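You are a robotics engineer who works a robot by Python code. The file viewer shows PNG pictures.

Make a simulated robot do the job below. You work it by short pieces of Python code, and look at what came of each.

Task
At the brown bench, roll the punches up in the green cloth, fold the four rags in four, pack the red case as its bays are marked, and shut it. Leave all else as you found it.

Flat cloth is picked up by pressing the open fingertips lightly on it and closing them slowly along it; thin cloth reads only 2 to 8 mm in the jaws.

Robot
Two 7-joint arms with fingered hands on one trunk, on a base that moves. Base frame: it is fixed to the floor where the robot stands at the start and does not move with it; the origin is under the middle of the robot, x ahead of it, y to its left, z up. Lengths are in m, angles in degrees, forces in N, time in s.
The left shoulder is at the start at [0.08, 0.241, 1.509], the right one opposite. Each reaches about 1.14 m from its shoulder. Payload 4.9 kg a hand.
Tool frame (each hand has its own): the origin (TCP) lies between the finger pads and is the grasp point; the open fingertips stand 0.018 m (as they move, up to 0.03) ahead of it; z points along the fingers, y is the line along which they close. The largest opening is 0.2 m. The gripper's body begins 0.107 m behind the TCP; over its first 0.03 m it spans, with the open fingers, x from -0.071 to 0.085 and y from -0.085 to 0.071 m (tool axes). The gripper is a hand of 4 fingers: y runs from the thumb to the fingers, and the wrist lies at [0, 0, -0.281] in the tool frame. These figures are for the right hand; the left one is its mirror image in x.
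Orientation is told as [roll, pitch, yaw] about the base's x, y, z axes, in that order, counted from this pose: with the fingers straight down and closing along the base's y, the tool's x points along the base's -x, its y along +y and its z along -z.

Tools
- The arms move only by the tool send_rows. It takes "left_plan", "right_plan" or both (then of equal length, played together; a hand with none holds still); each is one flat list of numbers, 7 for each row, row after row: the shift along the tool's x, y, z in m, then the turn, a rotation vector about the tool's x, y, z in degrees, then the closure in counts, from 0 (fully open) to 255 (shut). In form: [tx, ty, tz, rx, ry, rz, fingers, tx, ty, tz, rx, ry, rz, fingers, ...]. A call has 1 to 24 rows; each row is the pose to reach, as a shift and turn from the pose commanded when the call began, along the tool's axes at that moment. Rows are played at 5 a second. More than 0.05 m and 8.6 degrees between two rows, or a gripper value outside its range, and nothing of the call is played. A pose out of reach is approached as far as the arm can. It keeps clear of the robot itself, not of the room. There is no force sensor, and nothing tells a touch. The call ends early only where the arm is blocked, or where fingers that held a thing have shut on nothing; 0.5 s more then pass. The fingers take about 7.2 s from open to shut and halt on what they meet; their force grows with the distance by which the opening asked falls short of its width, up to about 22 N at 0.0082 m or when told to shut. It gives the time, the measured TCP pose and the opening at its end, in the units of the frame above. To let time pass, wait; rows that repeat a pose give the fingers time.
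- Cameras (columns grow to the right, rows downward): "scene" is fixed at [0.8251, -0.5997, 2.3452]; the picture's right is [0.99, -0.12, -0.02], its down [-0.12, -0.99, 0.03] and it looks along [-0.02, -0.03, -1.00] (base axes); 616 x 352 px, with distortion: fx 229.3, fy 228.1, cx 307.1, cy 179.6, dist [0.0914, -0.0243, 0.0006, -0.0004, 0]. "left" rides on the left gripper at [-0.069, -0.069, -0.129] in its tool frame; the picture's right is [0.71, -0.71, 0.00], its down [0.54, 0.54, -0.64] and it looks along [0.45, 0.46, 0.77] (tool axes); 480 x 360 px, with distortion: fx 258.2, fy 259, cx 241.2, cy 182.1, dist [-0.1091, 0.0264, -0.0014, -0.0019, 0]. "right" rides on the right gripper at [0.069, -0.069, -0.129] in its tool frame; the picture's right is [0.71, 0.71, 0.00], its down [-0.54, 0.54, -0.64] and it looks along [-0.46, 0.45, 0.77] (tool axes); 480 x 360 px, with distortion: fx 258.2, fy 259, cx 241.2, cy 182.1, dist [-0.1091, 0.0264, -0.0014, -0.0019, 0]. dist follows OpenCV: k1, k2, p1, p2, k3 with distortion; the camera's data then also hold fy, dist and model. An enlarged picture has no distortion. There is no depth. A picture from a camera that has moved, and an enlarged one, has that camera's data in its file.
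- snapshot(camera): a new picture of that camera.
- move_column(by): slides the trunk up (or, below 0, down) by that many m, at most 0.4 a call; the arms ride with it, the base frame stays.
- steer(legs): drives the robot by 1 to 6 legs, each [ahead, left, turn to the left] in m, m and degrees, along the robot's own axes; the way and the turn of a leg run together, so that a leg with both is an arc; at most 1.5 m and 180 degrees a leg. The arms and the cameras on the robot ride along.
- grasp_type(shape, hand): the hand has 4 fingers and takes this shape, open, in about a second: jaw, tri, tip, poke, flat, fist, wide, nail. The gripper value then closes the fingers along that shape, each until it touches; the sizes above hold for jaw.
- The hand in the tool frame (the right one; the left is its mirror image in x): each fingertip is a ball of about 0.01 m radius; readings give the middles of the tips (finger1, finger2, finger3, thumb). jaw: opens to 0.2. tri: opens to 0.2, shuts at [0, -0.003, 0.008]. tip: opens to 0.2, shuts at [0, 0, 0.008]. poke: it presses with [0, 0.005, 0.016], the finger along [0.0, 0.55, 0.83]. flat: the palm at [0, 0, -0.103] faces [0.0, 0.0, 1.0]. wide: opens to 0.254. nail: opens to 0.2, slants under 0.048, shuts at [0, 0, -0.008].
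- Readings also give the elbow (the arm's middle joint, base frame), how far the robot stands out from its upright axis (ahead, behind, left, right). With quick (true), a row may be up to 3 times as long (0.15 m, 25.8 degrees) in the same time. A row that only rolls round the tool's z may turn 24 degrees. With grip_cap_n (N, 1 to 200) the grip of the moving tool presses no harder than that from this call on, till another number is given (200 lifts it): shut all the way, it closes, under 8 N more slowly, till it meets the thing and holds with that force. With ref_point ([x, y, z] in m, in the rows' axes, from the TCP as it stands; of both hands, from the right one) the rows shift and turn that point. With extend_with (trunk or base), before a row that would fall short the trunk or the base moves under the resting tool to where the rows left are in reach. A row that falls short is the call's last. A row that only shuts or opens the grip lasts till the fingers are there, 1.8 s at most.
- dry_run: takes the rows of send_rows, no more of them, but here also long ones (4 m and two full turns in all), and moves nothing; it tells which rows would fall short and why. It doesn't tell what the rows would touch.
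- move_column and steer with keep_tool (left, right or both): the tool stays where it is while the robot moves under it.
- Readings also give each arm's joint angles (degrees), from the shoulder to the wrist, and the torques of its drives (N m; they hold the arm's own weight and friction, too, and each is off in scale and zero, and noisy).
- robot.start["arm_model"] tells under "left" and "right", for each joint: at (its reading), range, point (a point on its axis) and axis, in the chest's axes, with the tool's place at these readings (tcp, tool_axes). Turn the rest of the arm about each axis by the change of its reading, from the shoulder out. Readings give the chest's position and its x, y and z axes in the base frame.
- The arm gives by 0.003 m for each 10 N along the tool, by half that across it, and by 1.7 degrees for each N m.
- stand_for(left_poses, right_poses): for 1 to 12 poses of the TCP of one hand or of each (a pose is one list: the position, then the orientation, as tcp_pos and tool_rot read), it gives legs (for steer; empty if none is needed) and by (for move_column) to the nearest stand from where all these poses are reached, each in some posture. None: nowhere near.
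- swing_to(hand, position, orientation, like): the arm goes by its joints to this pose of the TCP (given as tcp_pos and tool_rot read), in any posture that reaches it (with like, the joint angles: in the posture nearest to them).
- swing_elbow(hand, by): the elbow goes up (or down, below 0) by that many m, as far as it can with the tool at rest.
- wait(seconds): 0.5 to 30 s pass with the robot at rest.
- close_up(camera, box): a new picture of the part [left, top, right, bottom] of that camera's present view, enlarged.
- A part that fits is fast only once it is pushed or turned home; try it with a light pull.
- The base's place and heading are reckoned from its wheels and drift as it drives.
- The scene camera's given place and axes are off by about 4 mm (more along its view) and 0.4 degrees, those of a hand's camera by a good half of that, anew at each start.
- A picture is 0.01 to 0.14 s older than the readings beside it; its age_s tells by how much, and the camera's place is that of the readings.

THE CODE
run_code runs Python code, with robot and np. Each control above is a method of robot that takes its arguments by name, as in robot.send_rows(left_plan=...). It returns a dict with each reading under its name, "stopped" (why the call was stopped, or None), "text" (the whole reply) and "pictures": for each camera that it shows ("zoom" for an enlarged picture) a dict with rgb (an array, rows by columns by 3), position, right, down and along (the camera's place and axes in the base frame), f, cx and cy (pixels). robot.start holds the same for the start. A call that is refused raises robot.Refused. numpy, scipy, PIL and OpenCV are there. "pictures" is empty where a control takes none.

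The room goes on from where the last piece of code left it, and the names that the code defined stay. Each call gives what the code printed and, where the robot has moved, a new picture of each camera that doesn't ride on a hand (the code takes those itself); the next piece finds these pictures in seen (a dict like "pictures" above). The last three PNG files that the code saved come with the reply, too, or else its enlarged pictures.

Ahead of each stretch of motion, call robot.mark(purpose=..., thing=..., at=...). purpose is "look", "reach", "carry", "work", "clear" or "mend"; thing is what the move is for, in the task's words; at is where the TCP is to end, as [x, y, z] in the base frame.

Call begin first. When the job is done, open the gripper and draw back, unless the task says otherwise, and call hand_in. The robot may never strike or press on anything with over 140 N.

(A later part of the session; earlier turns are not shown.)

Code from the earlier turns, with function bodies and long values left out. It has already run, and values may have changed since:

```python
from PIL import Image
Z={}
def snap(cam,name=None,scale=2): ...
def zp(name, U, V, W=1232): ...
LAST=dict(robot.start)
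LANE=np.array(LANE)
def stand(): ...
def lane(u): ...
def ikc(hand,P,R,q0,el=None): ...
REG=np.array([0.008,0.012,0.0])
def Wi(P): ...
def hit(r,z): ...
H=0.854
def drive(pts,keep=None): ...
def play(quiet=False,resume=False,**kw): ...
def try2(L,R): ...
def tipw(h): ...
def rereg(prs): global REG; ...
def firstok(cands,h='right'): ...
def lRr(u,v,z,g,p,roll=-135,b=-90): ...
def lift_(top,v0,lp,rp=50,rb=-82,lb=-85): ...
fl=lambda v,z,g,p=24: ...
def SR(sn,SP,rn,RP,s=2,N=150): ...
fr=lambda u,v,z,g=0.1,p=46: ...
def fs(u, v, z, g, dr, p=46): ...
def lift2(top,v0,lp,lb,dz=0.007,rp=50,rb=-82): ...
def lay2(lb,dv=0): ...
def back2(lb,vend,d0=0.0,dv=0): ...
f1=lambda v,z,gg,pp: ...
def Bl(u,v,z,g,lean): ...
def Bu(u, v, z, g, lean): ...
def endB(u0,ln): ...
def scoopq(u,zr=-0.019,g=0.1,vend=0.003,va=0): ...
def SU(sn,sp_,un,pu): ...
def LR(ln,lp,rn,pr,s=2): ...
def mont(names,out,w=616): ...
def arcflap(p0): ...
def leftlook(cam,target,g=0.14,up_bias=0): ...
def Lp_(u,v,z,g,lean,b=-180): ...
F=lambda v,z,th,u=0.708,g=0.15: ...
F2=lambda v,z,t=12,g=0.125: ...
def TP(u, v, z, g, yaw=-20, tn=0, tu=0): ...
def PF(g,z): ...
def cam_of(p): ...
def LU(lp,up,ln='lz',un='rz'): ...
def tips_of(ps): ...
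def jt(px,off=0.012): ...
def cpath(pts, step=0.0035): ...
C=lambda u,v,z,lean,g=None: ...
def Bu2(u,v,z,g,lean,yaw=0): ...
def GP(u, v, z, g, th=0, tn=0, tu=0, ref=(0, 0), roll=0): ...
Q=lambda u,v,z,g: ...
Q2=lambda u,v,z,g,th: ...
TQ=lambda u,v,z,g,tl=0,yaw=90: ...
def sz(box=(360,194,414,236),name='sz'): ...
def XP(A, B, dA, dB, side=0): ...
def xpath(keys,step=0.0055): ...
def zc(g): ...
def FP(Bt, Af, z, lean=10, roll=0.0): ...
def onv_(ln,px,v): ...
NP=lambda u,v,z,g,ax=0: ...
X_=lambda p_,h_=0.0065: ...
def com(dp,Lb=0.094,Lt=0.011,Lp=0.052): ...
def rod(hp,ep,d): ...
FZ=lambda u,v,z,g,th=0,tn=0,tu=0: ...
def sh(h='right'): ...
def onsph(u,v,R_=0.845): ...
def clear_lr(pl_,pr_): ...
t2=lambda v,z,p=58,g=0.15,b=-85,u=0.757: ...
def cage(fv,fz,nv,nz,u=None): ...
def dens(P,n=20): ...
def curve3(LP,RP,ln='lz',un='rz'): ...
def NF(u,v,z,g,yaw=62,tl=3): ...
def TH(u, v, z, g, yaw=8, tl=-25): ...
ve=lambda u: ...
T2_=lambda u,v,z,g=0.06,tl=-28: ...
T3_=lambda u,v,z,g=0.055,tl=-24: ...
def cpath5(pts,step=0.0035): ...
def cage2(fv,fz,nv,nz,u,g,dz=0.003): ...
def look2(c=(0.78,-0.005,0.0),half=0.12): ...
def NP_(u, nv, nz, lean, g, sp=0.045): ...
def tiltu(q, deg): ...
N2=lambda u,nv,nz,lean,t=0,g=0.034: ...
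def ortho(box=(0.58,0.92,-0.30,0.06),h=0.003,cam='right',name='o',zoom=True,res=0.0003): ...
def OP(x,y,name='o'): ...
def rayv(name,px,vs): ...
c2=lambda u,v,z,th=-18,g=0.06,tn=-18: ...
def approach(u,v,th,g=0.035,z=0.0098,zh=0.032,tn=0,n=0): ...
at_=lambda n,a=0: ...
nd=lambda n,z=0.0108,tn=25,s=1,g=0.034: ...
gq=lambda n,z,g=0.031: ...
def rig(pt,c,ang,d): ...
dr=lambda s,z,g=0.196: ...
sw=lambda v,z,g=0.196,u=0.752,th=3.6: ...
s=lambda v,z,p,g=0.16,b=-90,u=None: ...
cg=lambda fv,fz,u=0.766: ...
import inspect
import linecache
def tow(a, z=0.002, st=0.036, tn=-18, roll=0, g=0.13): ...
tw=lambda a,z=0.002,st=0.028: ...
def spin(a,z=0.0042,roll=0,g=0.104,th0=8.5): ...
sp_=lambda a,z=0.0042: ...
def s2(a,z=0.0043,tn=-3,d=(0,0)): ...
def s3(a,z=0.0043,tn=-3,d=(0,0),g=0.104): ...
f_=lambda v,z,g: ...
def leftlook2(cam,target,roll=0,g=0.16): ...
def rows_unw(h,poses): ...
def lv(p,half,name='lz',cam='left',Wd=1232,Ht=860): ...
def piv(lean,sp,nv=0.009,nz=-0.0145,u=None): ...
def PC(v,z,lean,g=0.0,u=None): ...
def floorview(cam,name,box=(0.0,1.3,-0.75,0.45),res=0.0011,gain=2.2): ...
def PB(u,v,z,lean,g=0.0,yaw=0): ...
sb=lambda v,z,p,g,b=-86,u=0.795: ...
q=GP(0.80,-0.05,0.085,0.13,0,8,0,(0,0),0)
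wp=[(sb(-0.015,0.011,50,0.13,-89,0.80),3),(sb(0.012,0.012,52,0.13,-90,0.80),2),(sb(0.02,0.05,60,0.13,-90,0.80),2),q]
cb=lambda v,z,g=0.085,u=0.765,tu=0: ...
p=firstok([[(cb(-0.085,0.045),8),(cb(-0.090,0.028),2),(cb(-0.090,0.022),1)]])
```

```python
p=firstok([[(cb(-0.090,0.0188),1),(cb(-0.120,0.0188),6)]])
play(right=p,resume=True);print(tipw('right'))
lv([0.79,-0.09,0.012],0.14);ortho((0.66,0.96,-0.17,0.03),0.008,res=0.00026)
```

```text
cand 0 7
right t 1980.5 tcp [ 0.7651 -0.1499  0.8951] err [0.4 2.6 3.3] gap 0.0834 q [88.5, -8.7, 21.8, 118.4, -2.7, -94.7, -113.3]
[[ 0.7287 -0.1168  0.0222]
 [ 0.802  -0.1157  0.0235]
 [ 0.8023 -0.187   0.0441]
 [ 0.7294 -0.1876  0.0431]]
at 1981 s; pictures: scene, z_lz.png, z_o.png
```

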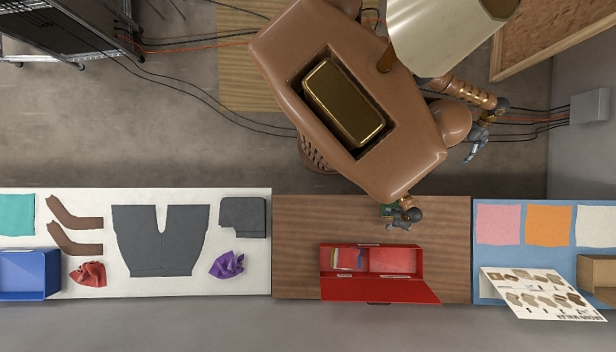

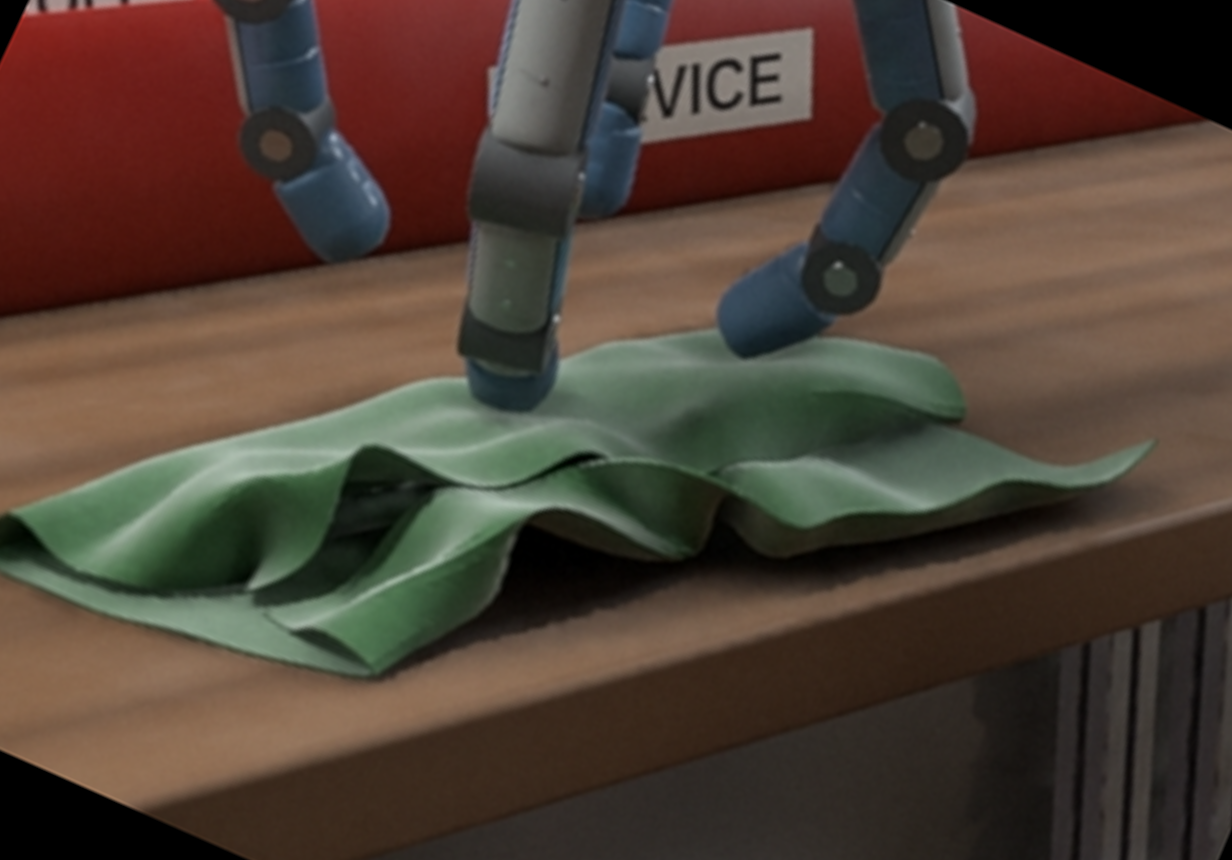

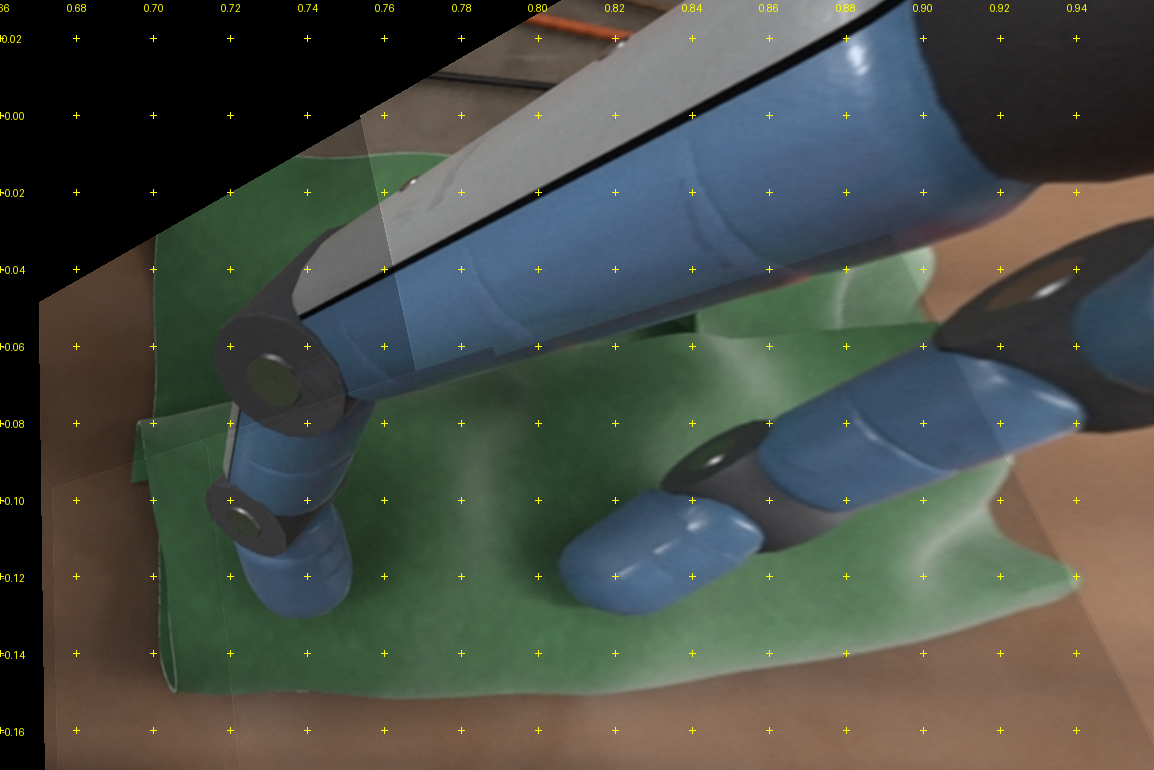

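```python
c2=lambda v,z:cb(v,z,0.095,0.775)
p=firstok([[(cb(-0.118,0.034),1),(c2(-0.092,0.036),2),(c2(-0.093,0.0195),2),(c2(-0.128,0.0195),7)]])
play(right=p,resume=True);print(tipw('right'))
p=firstok([[(c2(-0.126,0.04),2),(c2(-0.085,0.055),3)]])
play(right=p,resume=True)
lv([0.79,-0.09,0.012],0.14);ortho((0.66,0.96,-0.20,0.0),0.008,res=0.00026);sz((365,192,435,236))
```

```text
cand 0 12
right t 1983.5 tcp [ 0.7752 -0.1625  0.8943] err [0.4 1.4 0.7] gap 0.0942 q [87.2, -7.0, 22.7, 116.8, -3.5, -94.1, -113.0]
[[ 0.7332 -0.1247  0.0194]
 [ 0.8159 -0.126   0.0206]
 [ 0.8163 -0.2036  0.0442]
 [ 0.7347 -0.2041  0.0447]]
cand 0 5
right t 1985.1 tcp [ 0.7743 -0.1196  0.9283] err [-0.5  1.4 -0.8] gap 0.0939 q [88.0, -11.3, 18.5, 125.6, -4.3, -98.6, -109.8]
at 1985 s; pictures: scene, z_lz.png, z_o.png, z_sz.png
```

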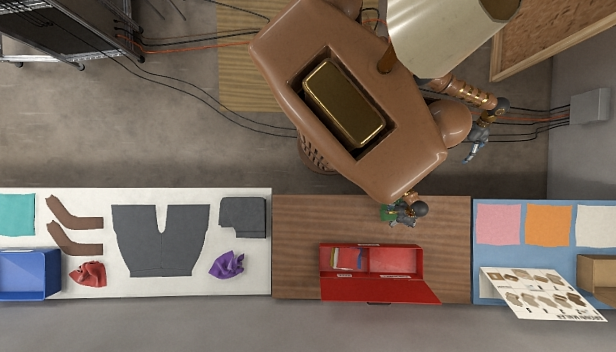

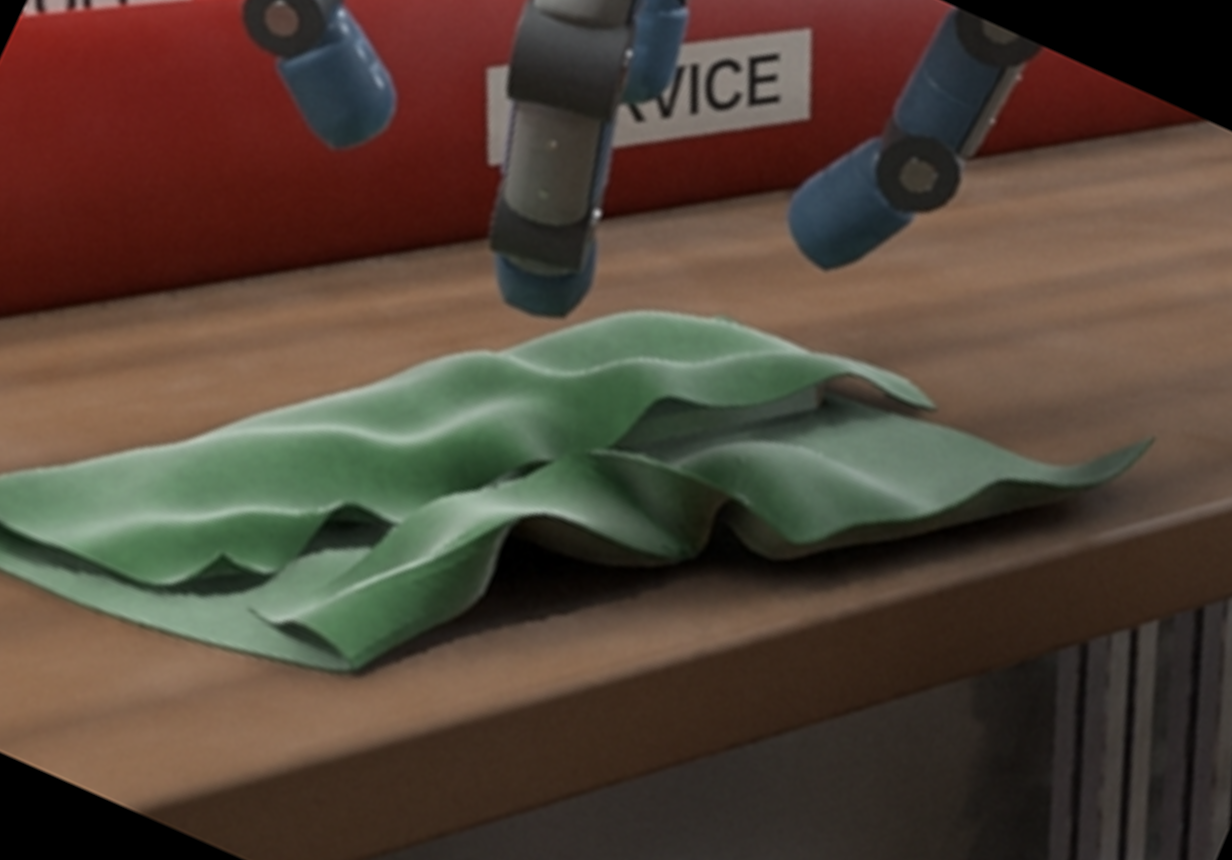

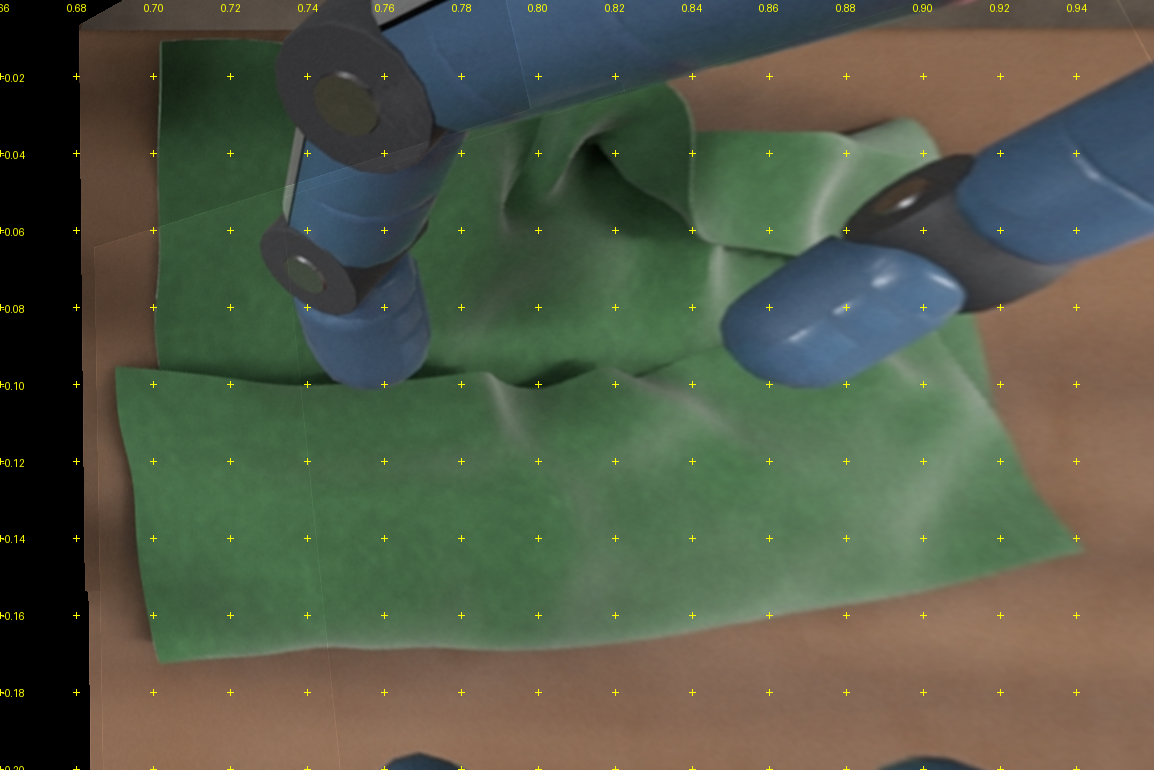

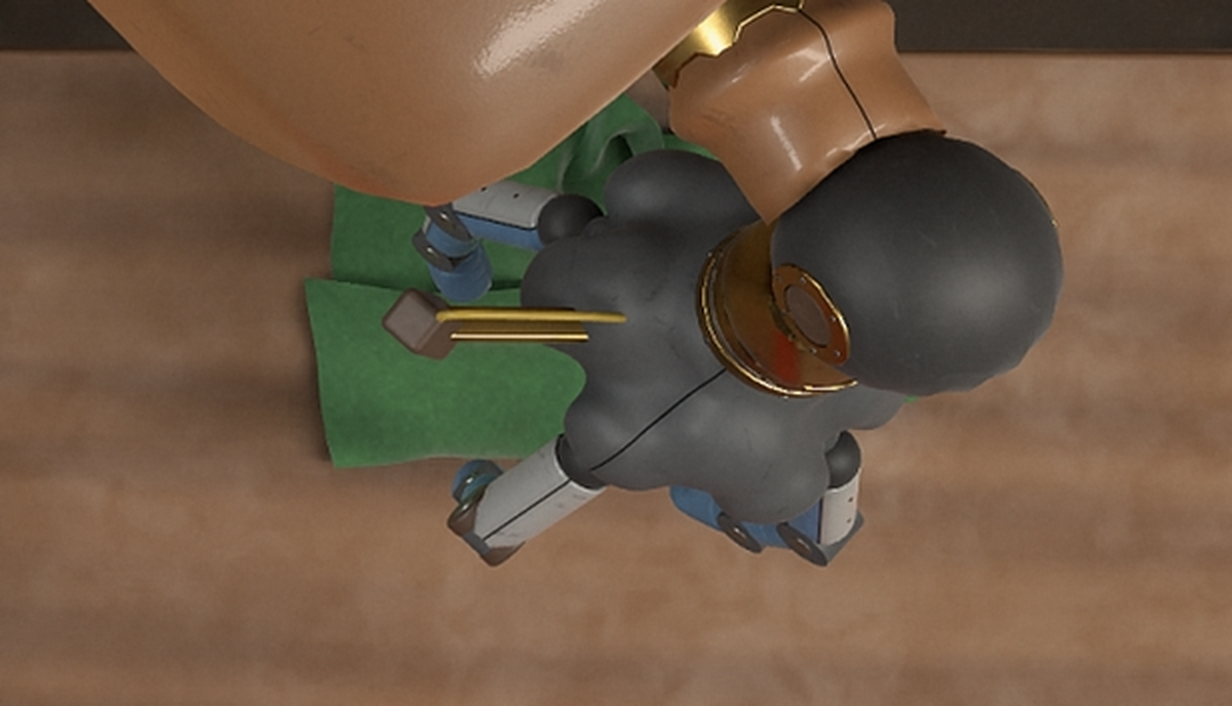

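```python
for px in [(822,392),(650,425)]:print((Wi(hit(zp('lz',*px),H+0.0045))-[0,0,H]).round(4))
lv([0.75,-0.105,0.008],0.055);lv([0.88,-0.09,0.008],0.065,'lz2');lv([0.74,-0.11,0.008],0.06,'rz','right')
```

```text
[ 0.715  -0.1057  0.0045]
[ 0.7663 -0.1084  0.0045]
at 1985 s; pictures: z_lz.png, z_lz2.png, z_rz.png
```

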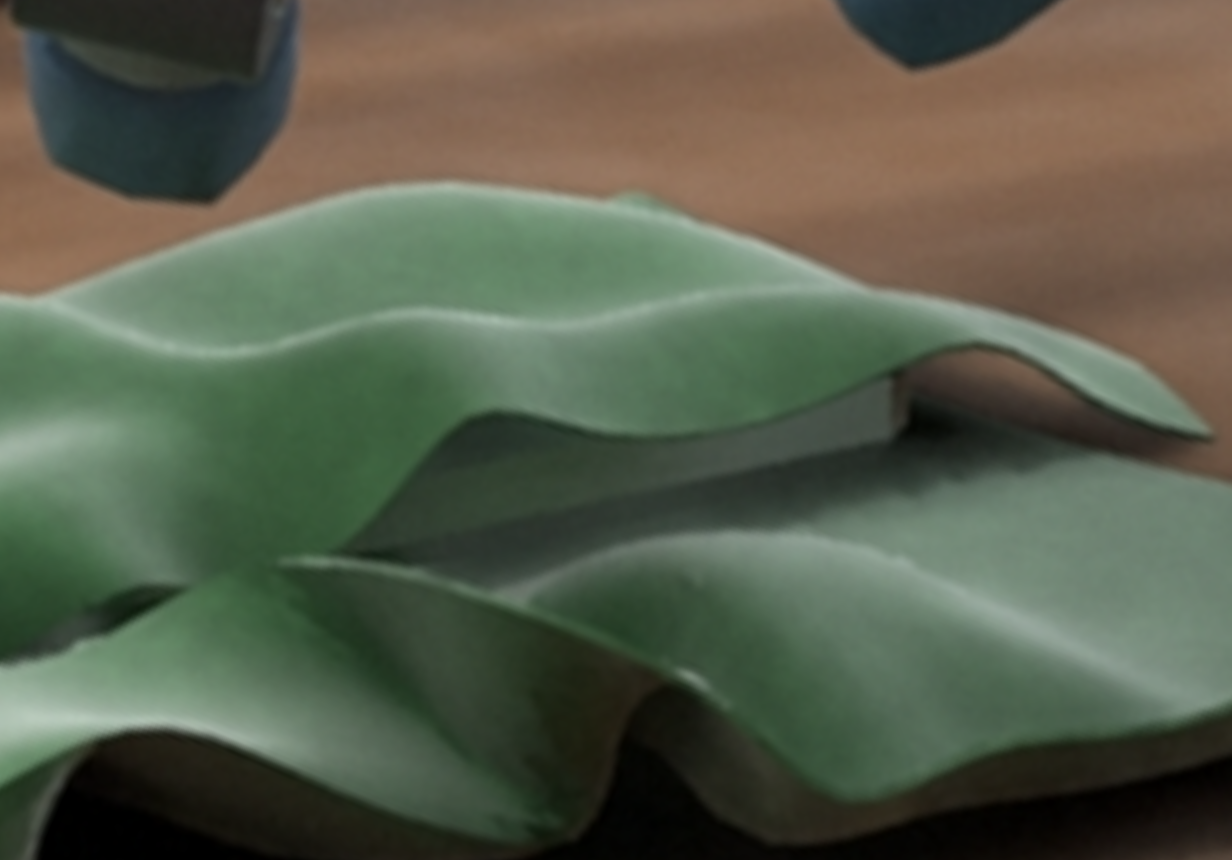

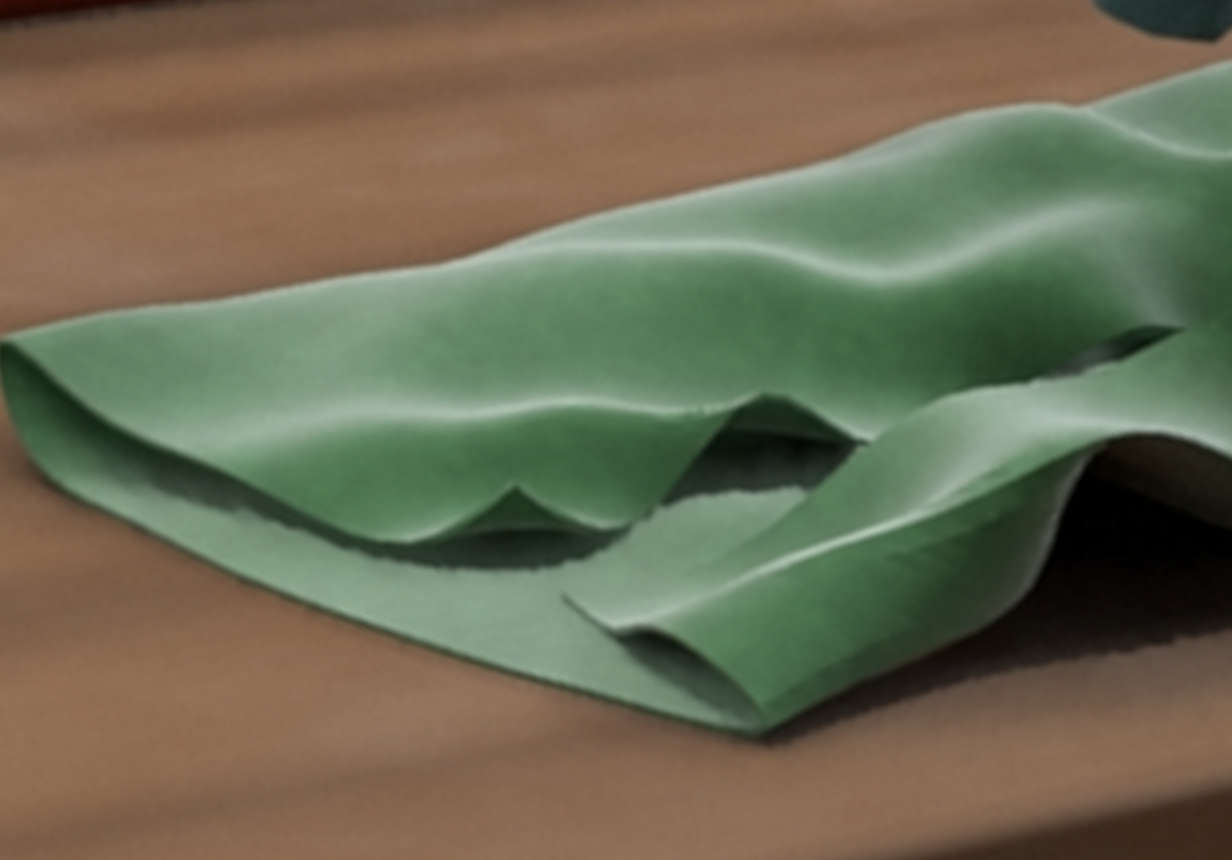

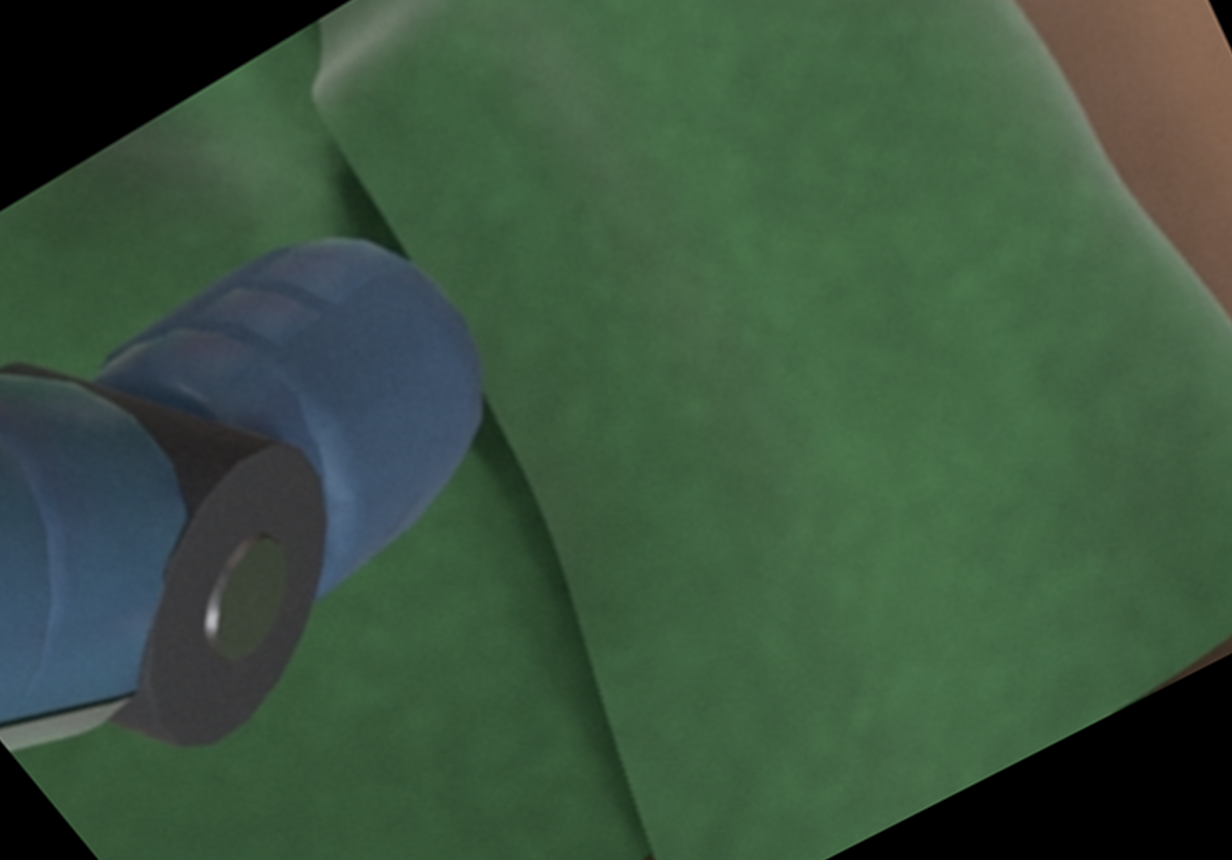

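```python
p=firstok([[(c2(-0.112,0.036),3),(c2(-0.112,0.0195),2),(c2(-0.142,0.0190),6)]])
play(right=p,resume=True);print(tipw('right'))
q=GP(0.745,-0.095,0.06,0.095,0,15,0,(0,0),0)
p=firstok([[(c2(-0.140,0.042),2),q]])
play(right=p,resume=True)
lv([0.79,-0.11,0.012],0.14);ortho((0.66,0.96,-0.22,-0.02),0.008,res=0.00026);lv([0.73,-0.125,0.006],0.06,'rz','right')
```

```text
cand 0 11
right t 1987.6 tcp [ 0.7753 -0.1764  0.8937] err [0.4 1.5 0.6] gap 0.0948 q [88.7, -5.3, 22.4, 115.2, -3.9, -93.9, -114.5]
[[ 0.7343 -0.14    0.02  ]
 [ 0.8152 -0.1383  0.0203]
 [ 0.8163 -0.2175  0.0436]
 [ 0.7347 -0.2179  0.0442]]
cand 0 4
right t 1989.6 tcp [ 0.744  -0.0916  0.9212] err [-0.8  1.4 -0.5] gap 0.0942 q [89.7, -14.9, 19.4, 127.9, -1.2, -100.3, -111.2]
at 1990 s; pictures: scene, z_lz.png, z_o.png, z_rz.png
```

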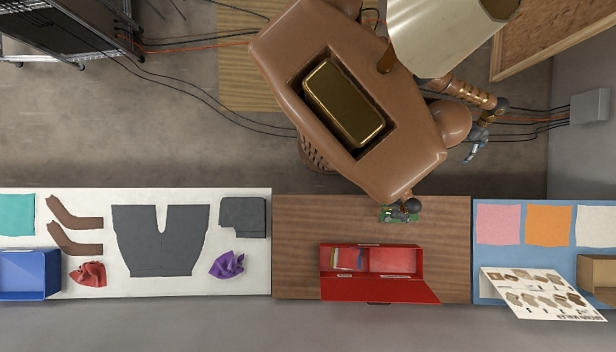

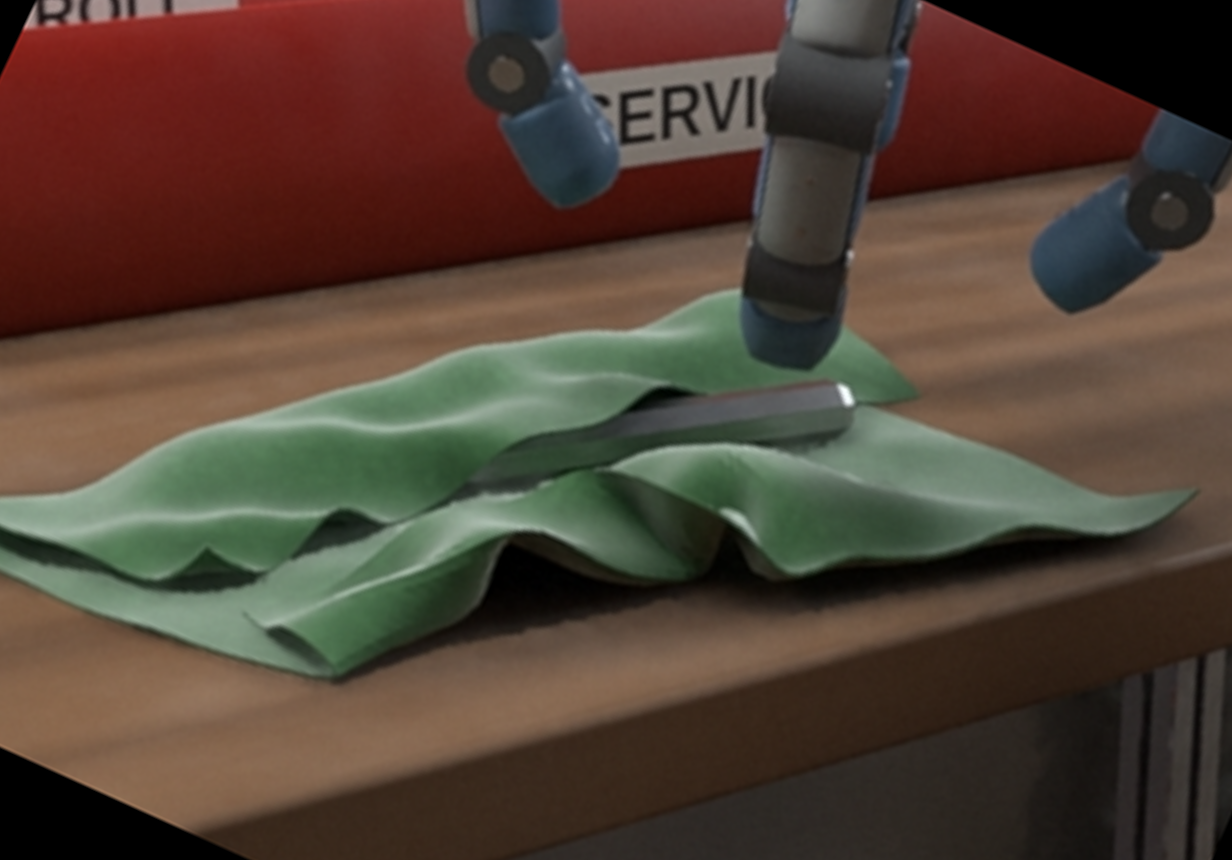

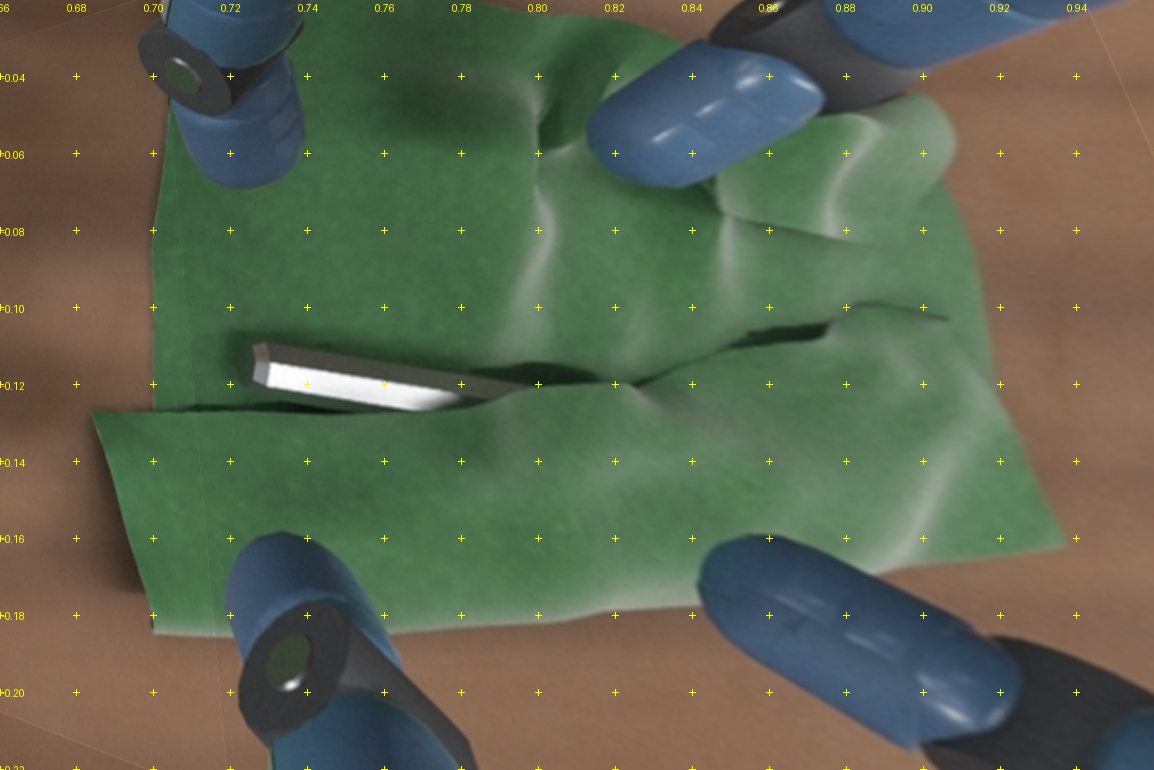

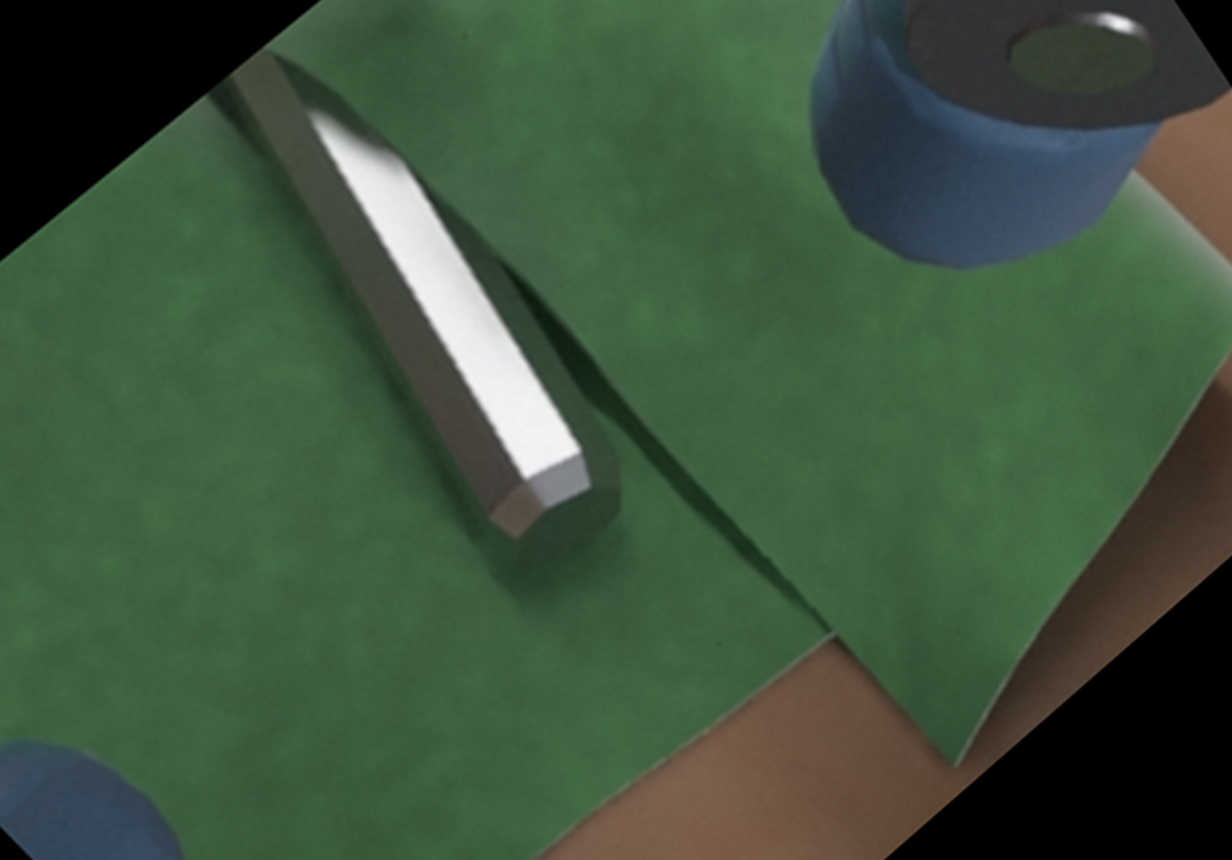

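```python
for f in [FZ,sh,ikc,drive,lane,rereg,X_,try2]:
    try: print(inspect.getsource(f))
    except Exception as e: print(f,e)
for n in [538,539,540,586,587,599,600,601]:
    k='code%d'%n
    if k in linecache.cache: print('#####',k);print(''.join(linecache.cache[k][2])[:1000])
print(LAST['stands out'],{k:v for k,v in LAST.items() if 'base' in k})
z=robot.close_up(camera='left',box=[30,0,110,60])['pictures']['zoom'];Z['a']=z
Image.fromarray(np.clip(z['rgb']*2.2,0,255).astype('u1')).resize((1000,750),Image.LANCZOS).save('z_a.png')
```

```text
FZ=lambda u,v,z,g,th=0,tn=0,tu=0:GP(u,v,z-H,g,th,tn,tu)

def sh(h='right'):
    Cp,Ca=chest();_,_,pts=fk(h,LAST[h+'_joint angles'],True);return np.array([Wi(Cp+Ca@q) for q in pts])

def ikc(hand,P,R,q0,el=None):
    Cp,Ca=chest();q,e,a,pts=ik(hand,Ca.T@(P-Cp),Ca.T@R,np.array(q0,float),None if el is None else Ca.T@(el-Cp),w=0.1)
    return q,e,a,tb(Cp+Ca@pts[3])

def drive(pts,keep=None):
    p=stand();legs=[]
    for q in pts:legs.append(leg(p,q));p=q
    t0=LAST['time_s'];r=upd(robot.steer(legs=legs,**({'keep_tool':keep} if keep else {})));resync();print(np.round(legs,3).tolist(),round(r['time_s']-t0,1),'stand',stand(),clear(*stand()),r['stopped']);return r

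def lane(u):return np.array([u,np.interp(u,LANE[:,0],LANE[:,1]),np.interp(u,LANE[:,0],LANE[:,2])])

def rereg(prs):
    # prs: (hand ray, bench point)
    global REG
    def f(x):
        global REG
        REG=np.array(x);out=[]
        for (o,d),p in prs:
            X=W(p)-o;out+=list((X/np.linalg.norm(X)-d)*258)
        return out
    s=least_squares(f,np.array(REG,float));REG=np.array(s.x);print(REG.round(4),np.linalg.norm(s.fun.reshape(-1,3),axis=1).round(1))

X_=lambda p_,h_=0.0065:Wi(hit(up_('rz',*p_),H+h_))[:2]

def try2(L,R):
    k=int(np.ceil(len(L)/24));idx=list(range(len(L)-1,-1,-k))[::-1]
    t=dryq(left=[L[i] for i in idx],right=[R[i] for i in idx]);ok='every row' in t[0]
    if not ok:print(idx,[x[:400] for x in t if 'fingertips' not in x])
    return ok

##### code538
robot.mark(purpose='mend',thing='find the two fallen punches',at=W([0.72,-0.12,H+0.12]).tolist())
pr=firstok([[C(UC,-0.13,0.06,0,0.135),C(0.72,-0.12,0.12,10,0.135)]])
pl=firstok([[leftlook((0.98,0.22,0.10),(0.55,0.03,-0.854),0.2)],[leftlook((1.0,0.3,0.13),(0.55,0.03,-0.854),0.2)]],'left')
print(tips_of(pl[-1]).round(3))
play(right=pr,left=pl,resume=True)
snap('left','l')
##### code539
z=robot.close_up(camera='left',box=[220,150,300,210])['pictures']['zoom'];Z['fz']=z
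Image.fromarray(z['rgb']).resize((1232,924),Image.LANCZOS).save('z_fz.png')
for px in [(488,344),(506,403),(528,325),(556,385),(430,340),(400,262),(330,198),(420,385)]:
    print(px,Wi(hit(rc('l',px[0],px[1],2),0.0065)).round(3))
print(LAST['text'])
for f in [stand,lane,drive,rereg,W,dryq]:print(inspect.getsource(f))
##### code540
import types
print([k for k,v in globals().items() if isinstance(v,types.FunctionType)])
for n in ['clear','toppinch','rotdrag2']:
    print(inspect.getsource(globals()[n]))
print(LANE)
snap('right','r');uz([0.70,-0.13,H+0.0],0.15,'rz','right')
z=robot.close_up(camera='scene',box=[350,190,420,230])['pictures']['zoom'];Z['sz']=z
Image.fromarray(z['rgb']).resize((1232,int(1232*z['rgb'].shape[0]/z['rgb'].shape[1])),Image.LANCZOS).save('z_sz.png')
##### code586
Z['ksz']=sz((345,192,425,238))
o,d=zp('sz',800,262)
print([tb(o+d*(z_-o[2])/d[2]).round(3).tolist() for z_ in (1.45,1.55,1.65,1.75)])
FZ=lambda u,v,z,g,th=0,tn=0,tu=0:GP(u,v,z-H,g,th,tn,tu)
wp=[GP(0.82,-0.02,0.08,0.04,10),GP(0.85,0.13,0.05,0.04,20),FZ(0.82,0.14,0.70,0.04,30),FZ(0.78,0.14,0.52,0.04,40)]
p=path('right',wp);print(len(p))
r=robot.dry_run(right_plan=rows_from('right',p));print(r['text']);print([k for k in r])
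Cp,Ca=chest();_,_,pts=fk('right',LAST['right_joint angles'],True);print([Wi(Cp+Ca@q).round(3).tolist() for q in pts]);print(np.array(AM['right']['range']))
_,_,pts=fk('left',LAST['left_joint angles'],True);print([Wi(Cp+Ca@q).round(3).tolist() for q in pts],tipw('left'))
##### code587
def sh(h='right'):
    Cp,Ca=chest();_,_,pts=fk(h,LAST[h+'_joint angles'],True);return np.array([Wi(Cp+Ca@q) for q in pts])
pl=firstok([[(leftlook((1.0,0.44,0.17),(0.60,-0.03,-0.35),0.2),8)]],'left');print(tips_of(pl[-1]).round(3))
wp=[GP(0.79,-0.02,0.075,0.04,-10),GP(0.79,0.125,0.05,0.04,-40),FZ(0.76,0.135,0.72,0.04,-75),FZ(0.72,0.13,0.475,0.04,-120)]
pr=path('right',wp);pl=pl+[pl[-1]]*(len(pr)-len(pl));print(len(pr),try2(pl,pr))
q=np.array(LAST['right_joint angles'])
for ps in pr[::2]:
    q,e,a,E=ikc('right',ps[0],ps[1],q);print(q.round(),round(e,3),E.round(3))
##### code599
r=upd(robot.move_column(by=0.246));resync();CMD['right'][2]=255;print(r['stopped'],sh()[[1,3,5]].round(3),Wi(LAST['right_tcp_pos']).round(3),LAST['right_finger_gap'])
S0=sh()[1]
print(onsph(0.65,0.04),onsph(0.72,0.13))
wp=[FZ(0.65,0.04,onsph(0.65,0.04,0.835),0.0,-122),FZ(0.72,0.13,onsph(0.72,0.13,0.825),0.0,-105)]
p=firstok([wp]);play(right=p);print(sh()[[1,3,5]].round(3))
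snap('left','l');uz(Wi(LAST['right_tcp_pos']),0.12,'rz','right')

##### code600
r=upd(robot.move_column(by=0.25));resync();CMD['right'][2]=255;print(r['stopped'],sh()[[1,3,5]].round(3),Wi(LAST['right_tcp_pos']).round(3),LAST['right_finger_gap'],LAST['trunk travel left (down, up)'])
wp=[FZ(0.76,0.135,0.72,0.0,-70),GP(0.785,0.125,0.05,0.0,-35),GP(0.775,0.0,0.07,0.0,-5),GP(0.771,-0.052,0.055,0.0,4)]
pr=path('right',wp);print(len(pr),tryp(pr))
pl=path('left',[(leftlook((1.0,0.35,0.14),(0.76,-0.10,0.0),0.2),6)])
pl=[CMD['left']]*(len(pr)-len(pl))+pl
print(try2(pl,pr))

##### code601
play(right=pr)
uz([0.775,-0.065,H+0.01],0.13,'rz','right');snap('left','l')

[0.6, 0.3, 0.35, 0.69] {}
at 1990 s; pictures: z_a.png
```

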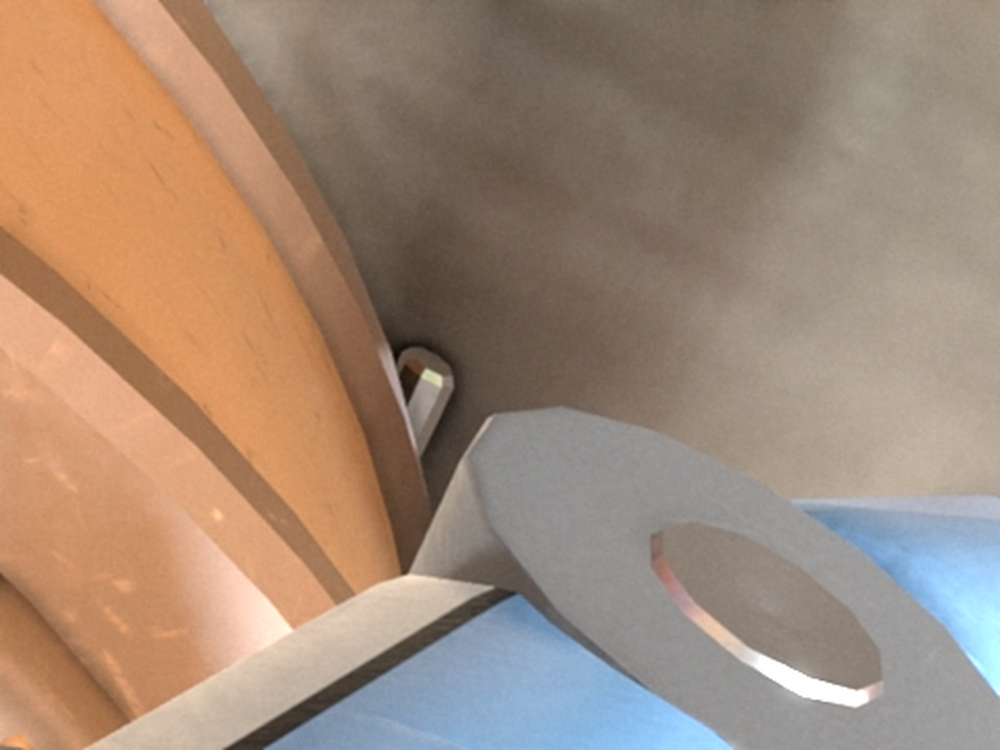

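```python
for px in [(428,367),(410,440)]:print(Wi(hit(zp('a',*px,1000),0.0065)).round(4))
for px in [(200,0),(300,170),(385,345),(420,470)]:print('rim',[Wi(hit(zp('a',*px,1000),h)).round(3).tolist() for h in (0.02,0.04,0.06)])
print(stand(),LANE)
print(REG)
print(LAST['text'])
z=robot.close_up(camera='scene',box=[260,110,400,190])['pictures']['zoom'];Z['sz']=z
Image.fromarray(np.clip(z['rgb']*1.5,0,255).astype('u1')).resize((1232,704),Image.LANCZOS).save('z_sz.png')
```

```text
[0.5493 0.1356 0.0065]
[0.5211 0.1338 0.0065]
rim [[0.637, 0.214, 0.02], [0.647, 0.218, 0.04], [0.657, 0.222, 0.06]]
rim [[0.602, 0.183, 0.02], [0.612, 0.187, 0.04], [0.623, 0.192, 0.06]]
rim [[0.558, 0.151, 0.02], [0.57, 0.156, 0.04], [0.581, 0.161, 0.06]]
rim [[0.52, 0.132, 0.02], [0.533, 0.138, 0.04], [0.545, 0.143, 0.06]]
[ 0.4263  0.4196 42.3515] [[-0.45    0.5661 20.4578]
 [-0.35    0.528  25.8226]
 [-0.25    0.498  30.6767]
 [-0.15    0.4748 34.3855]
 [-0.05    0.4586 36.5052]
 [ 0.05    0.4459 38.3064]
 [ 0.15    0.4354 39.9177]
 [ 0.25    0.427  41.2485]
 [ 0.35    0.4202 42.1596]
 [ 0.45    0.4145 42.7356]
 [ 0.55    0.4095 43.0379]
 [ 0.65    0.405  43.1771]
 [ 0.75    0.4009 43.2101]
 [ 0.85    0.397  43.2366]
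 [ 0.95    0.3932 43.3018]]
[0.0271 0.0016 0.1311]
time_s: 1989.6
left_tcp_pos: [1.695, -0.5625, 0.9919]
left_tool_rot: [1.7, 36.0, 80.6]
left_finger_gap: 0.159
left_shape: jaw
left_fingertips: [[-0.0896, -0.0001, 0.007], [0.0001, 0.0902, 0.0081], [0.0899, 0.0002, 0.0072], [0.0003, -0.0888, 0.0082]]
left_joint angles: [-49.1, 59.8, -33.6, 26.0, 64.9, -74.5, -169.9]
left_joint torques: [-0.4, 46.63, 5.64, 14.94, 0.98, 0.53, -0.1]
left_elbow: [1.36, -0.229, 1.313]
right_tcp_pos: [1.3161, -0.8963, 0.9212]
right_tool_rot: [-10.7, -10.2, -50.6]
right_finger_gap: 0.0942
right_shape: jaw
right_fingertips: [[0.0576, -0.0003, 0.0085], [0.0008, 0.0577, 0.0098], [-0.0576, 0.0003, 0.0087], [-0.0002, -0.0577, 0.0079]]
right_joint angles: [89.7, -14.9, 19.4, 127.9, -1.2, -100.3, -111.2]
right_joint torques: [-1.41, 5.32, -0.31, 9.26, -0.31, 0.13, 0.06]
right_elbow: [1.196, -0.45, 1.066]
right joints allow a turn about the tool's z of: [280.0, -60.0]
trunk travel left (down, up): [-0.526, 0.314]
robot x, y, heading: [1.0452, -0.3573, 35.4]
stands out: [0.6, 0.3, 0.35, 0.69]
chest position: [1.0518, -0.3564, 1.5079]
chest axes: [[0.8141, 0.5808, -0.002], [-0.5808, 0.8141, 0.0026], [0.0031, -0.001, 1.0]]
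at 1990 s; pictures: z_sz.png
```

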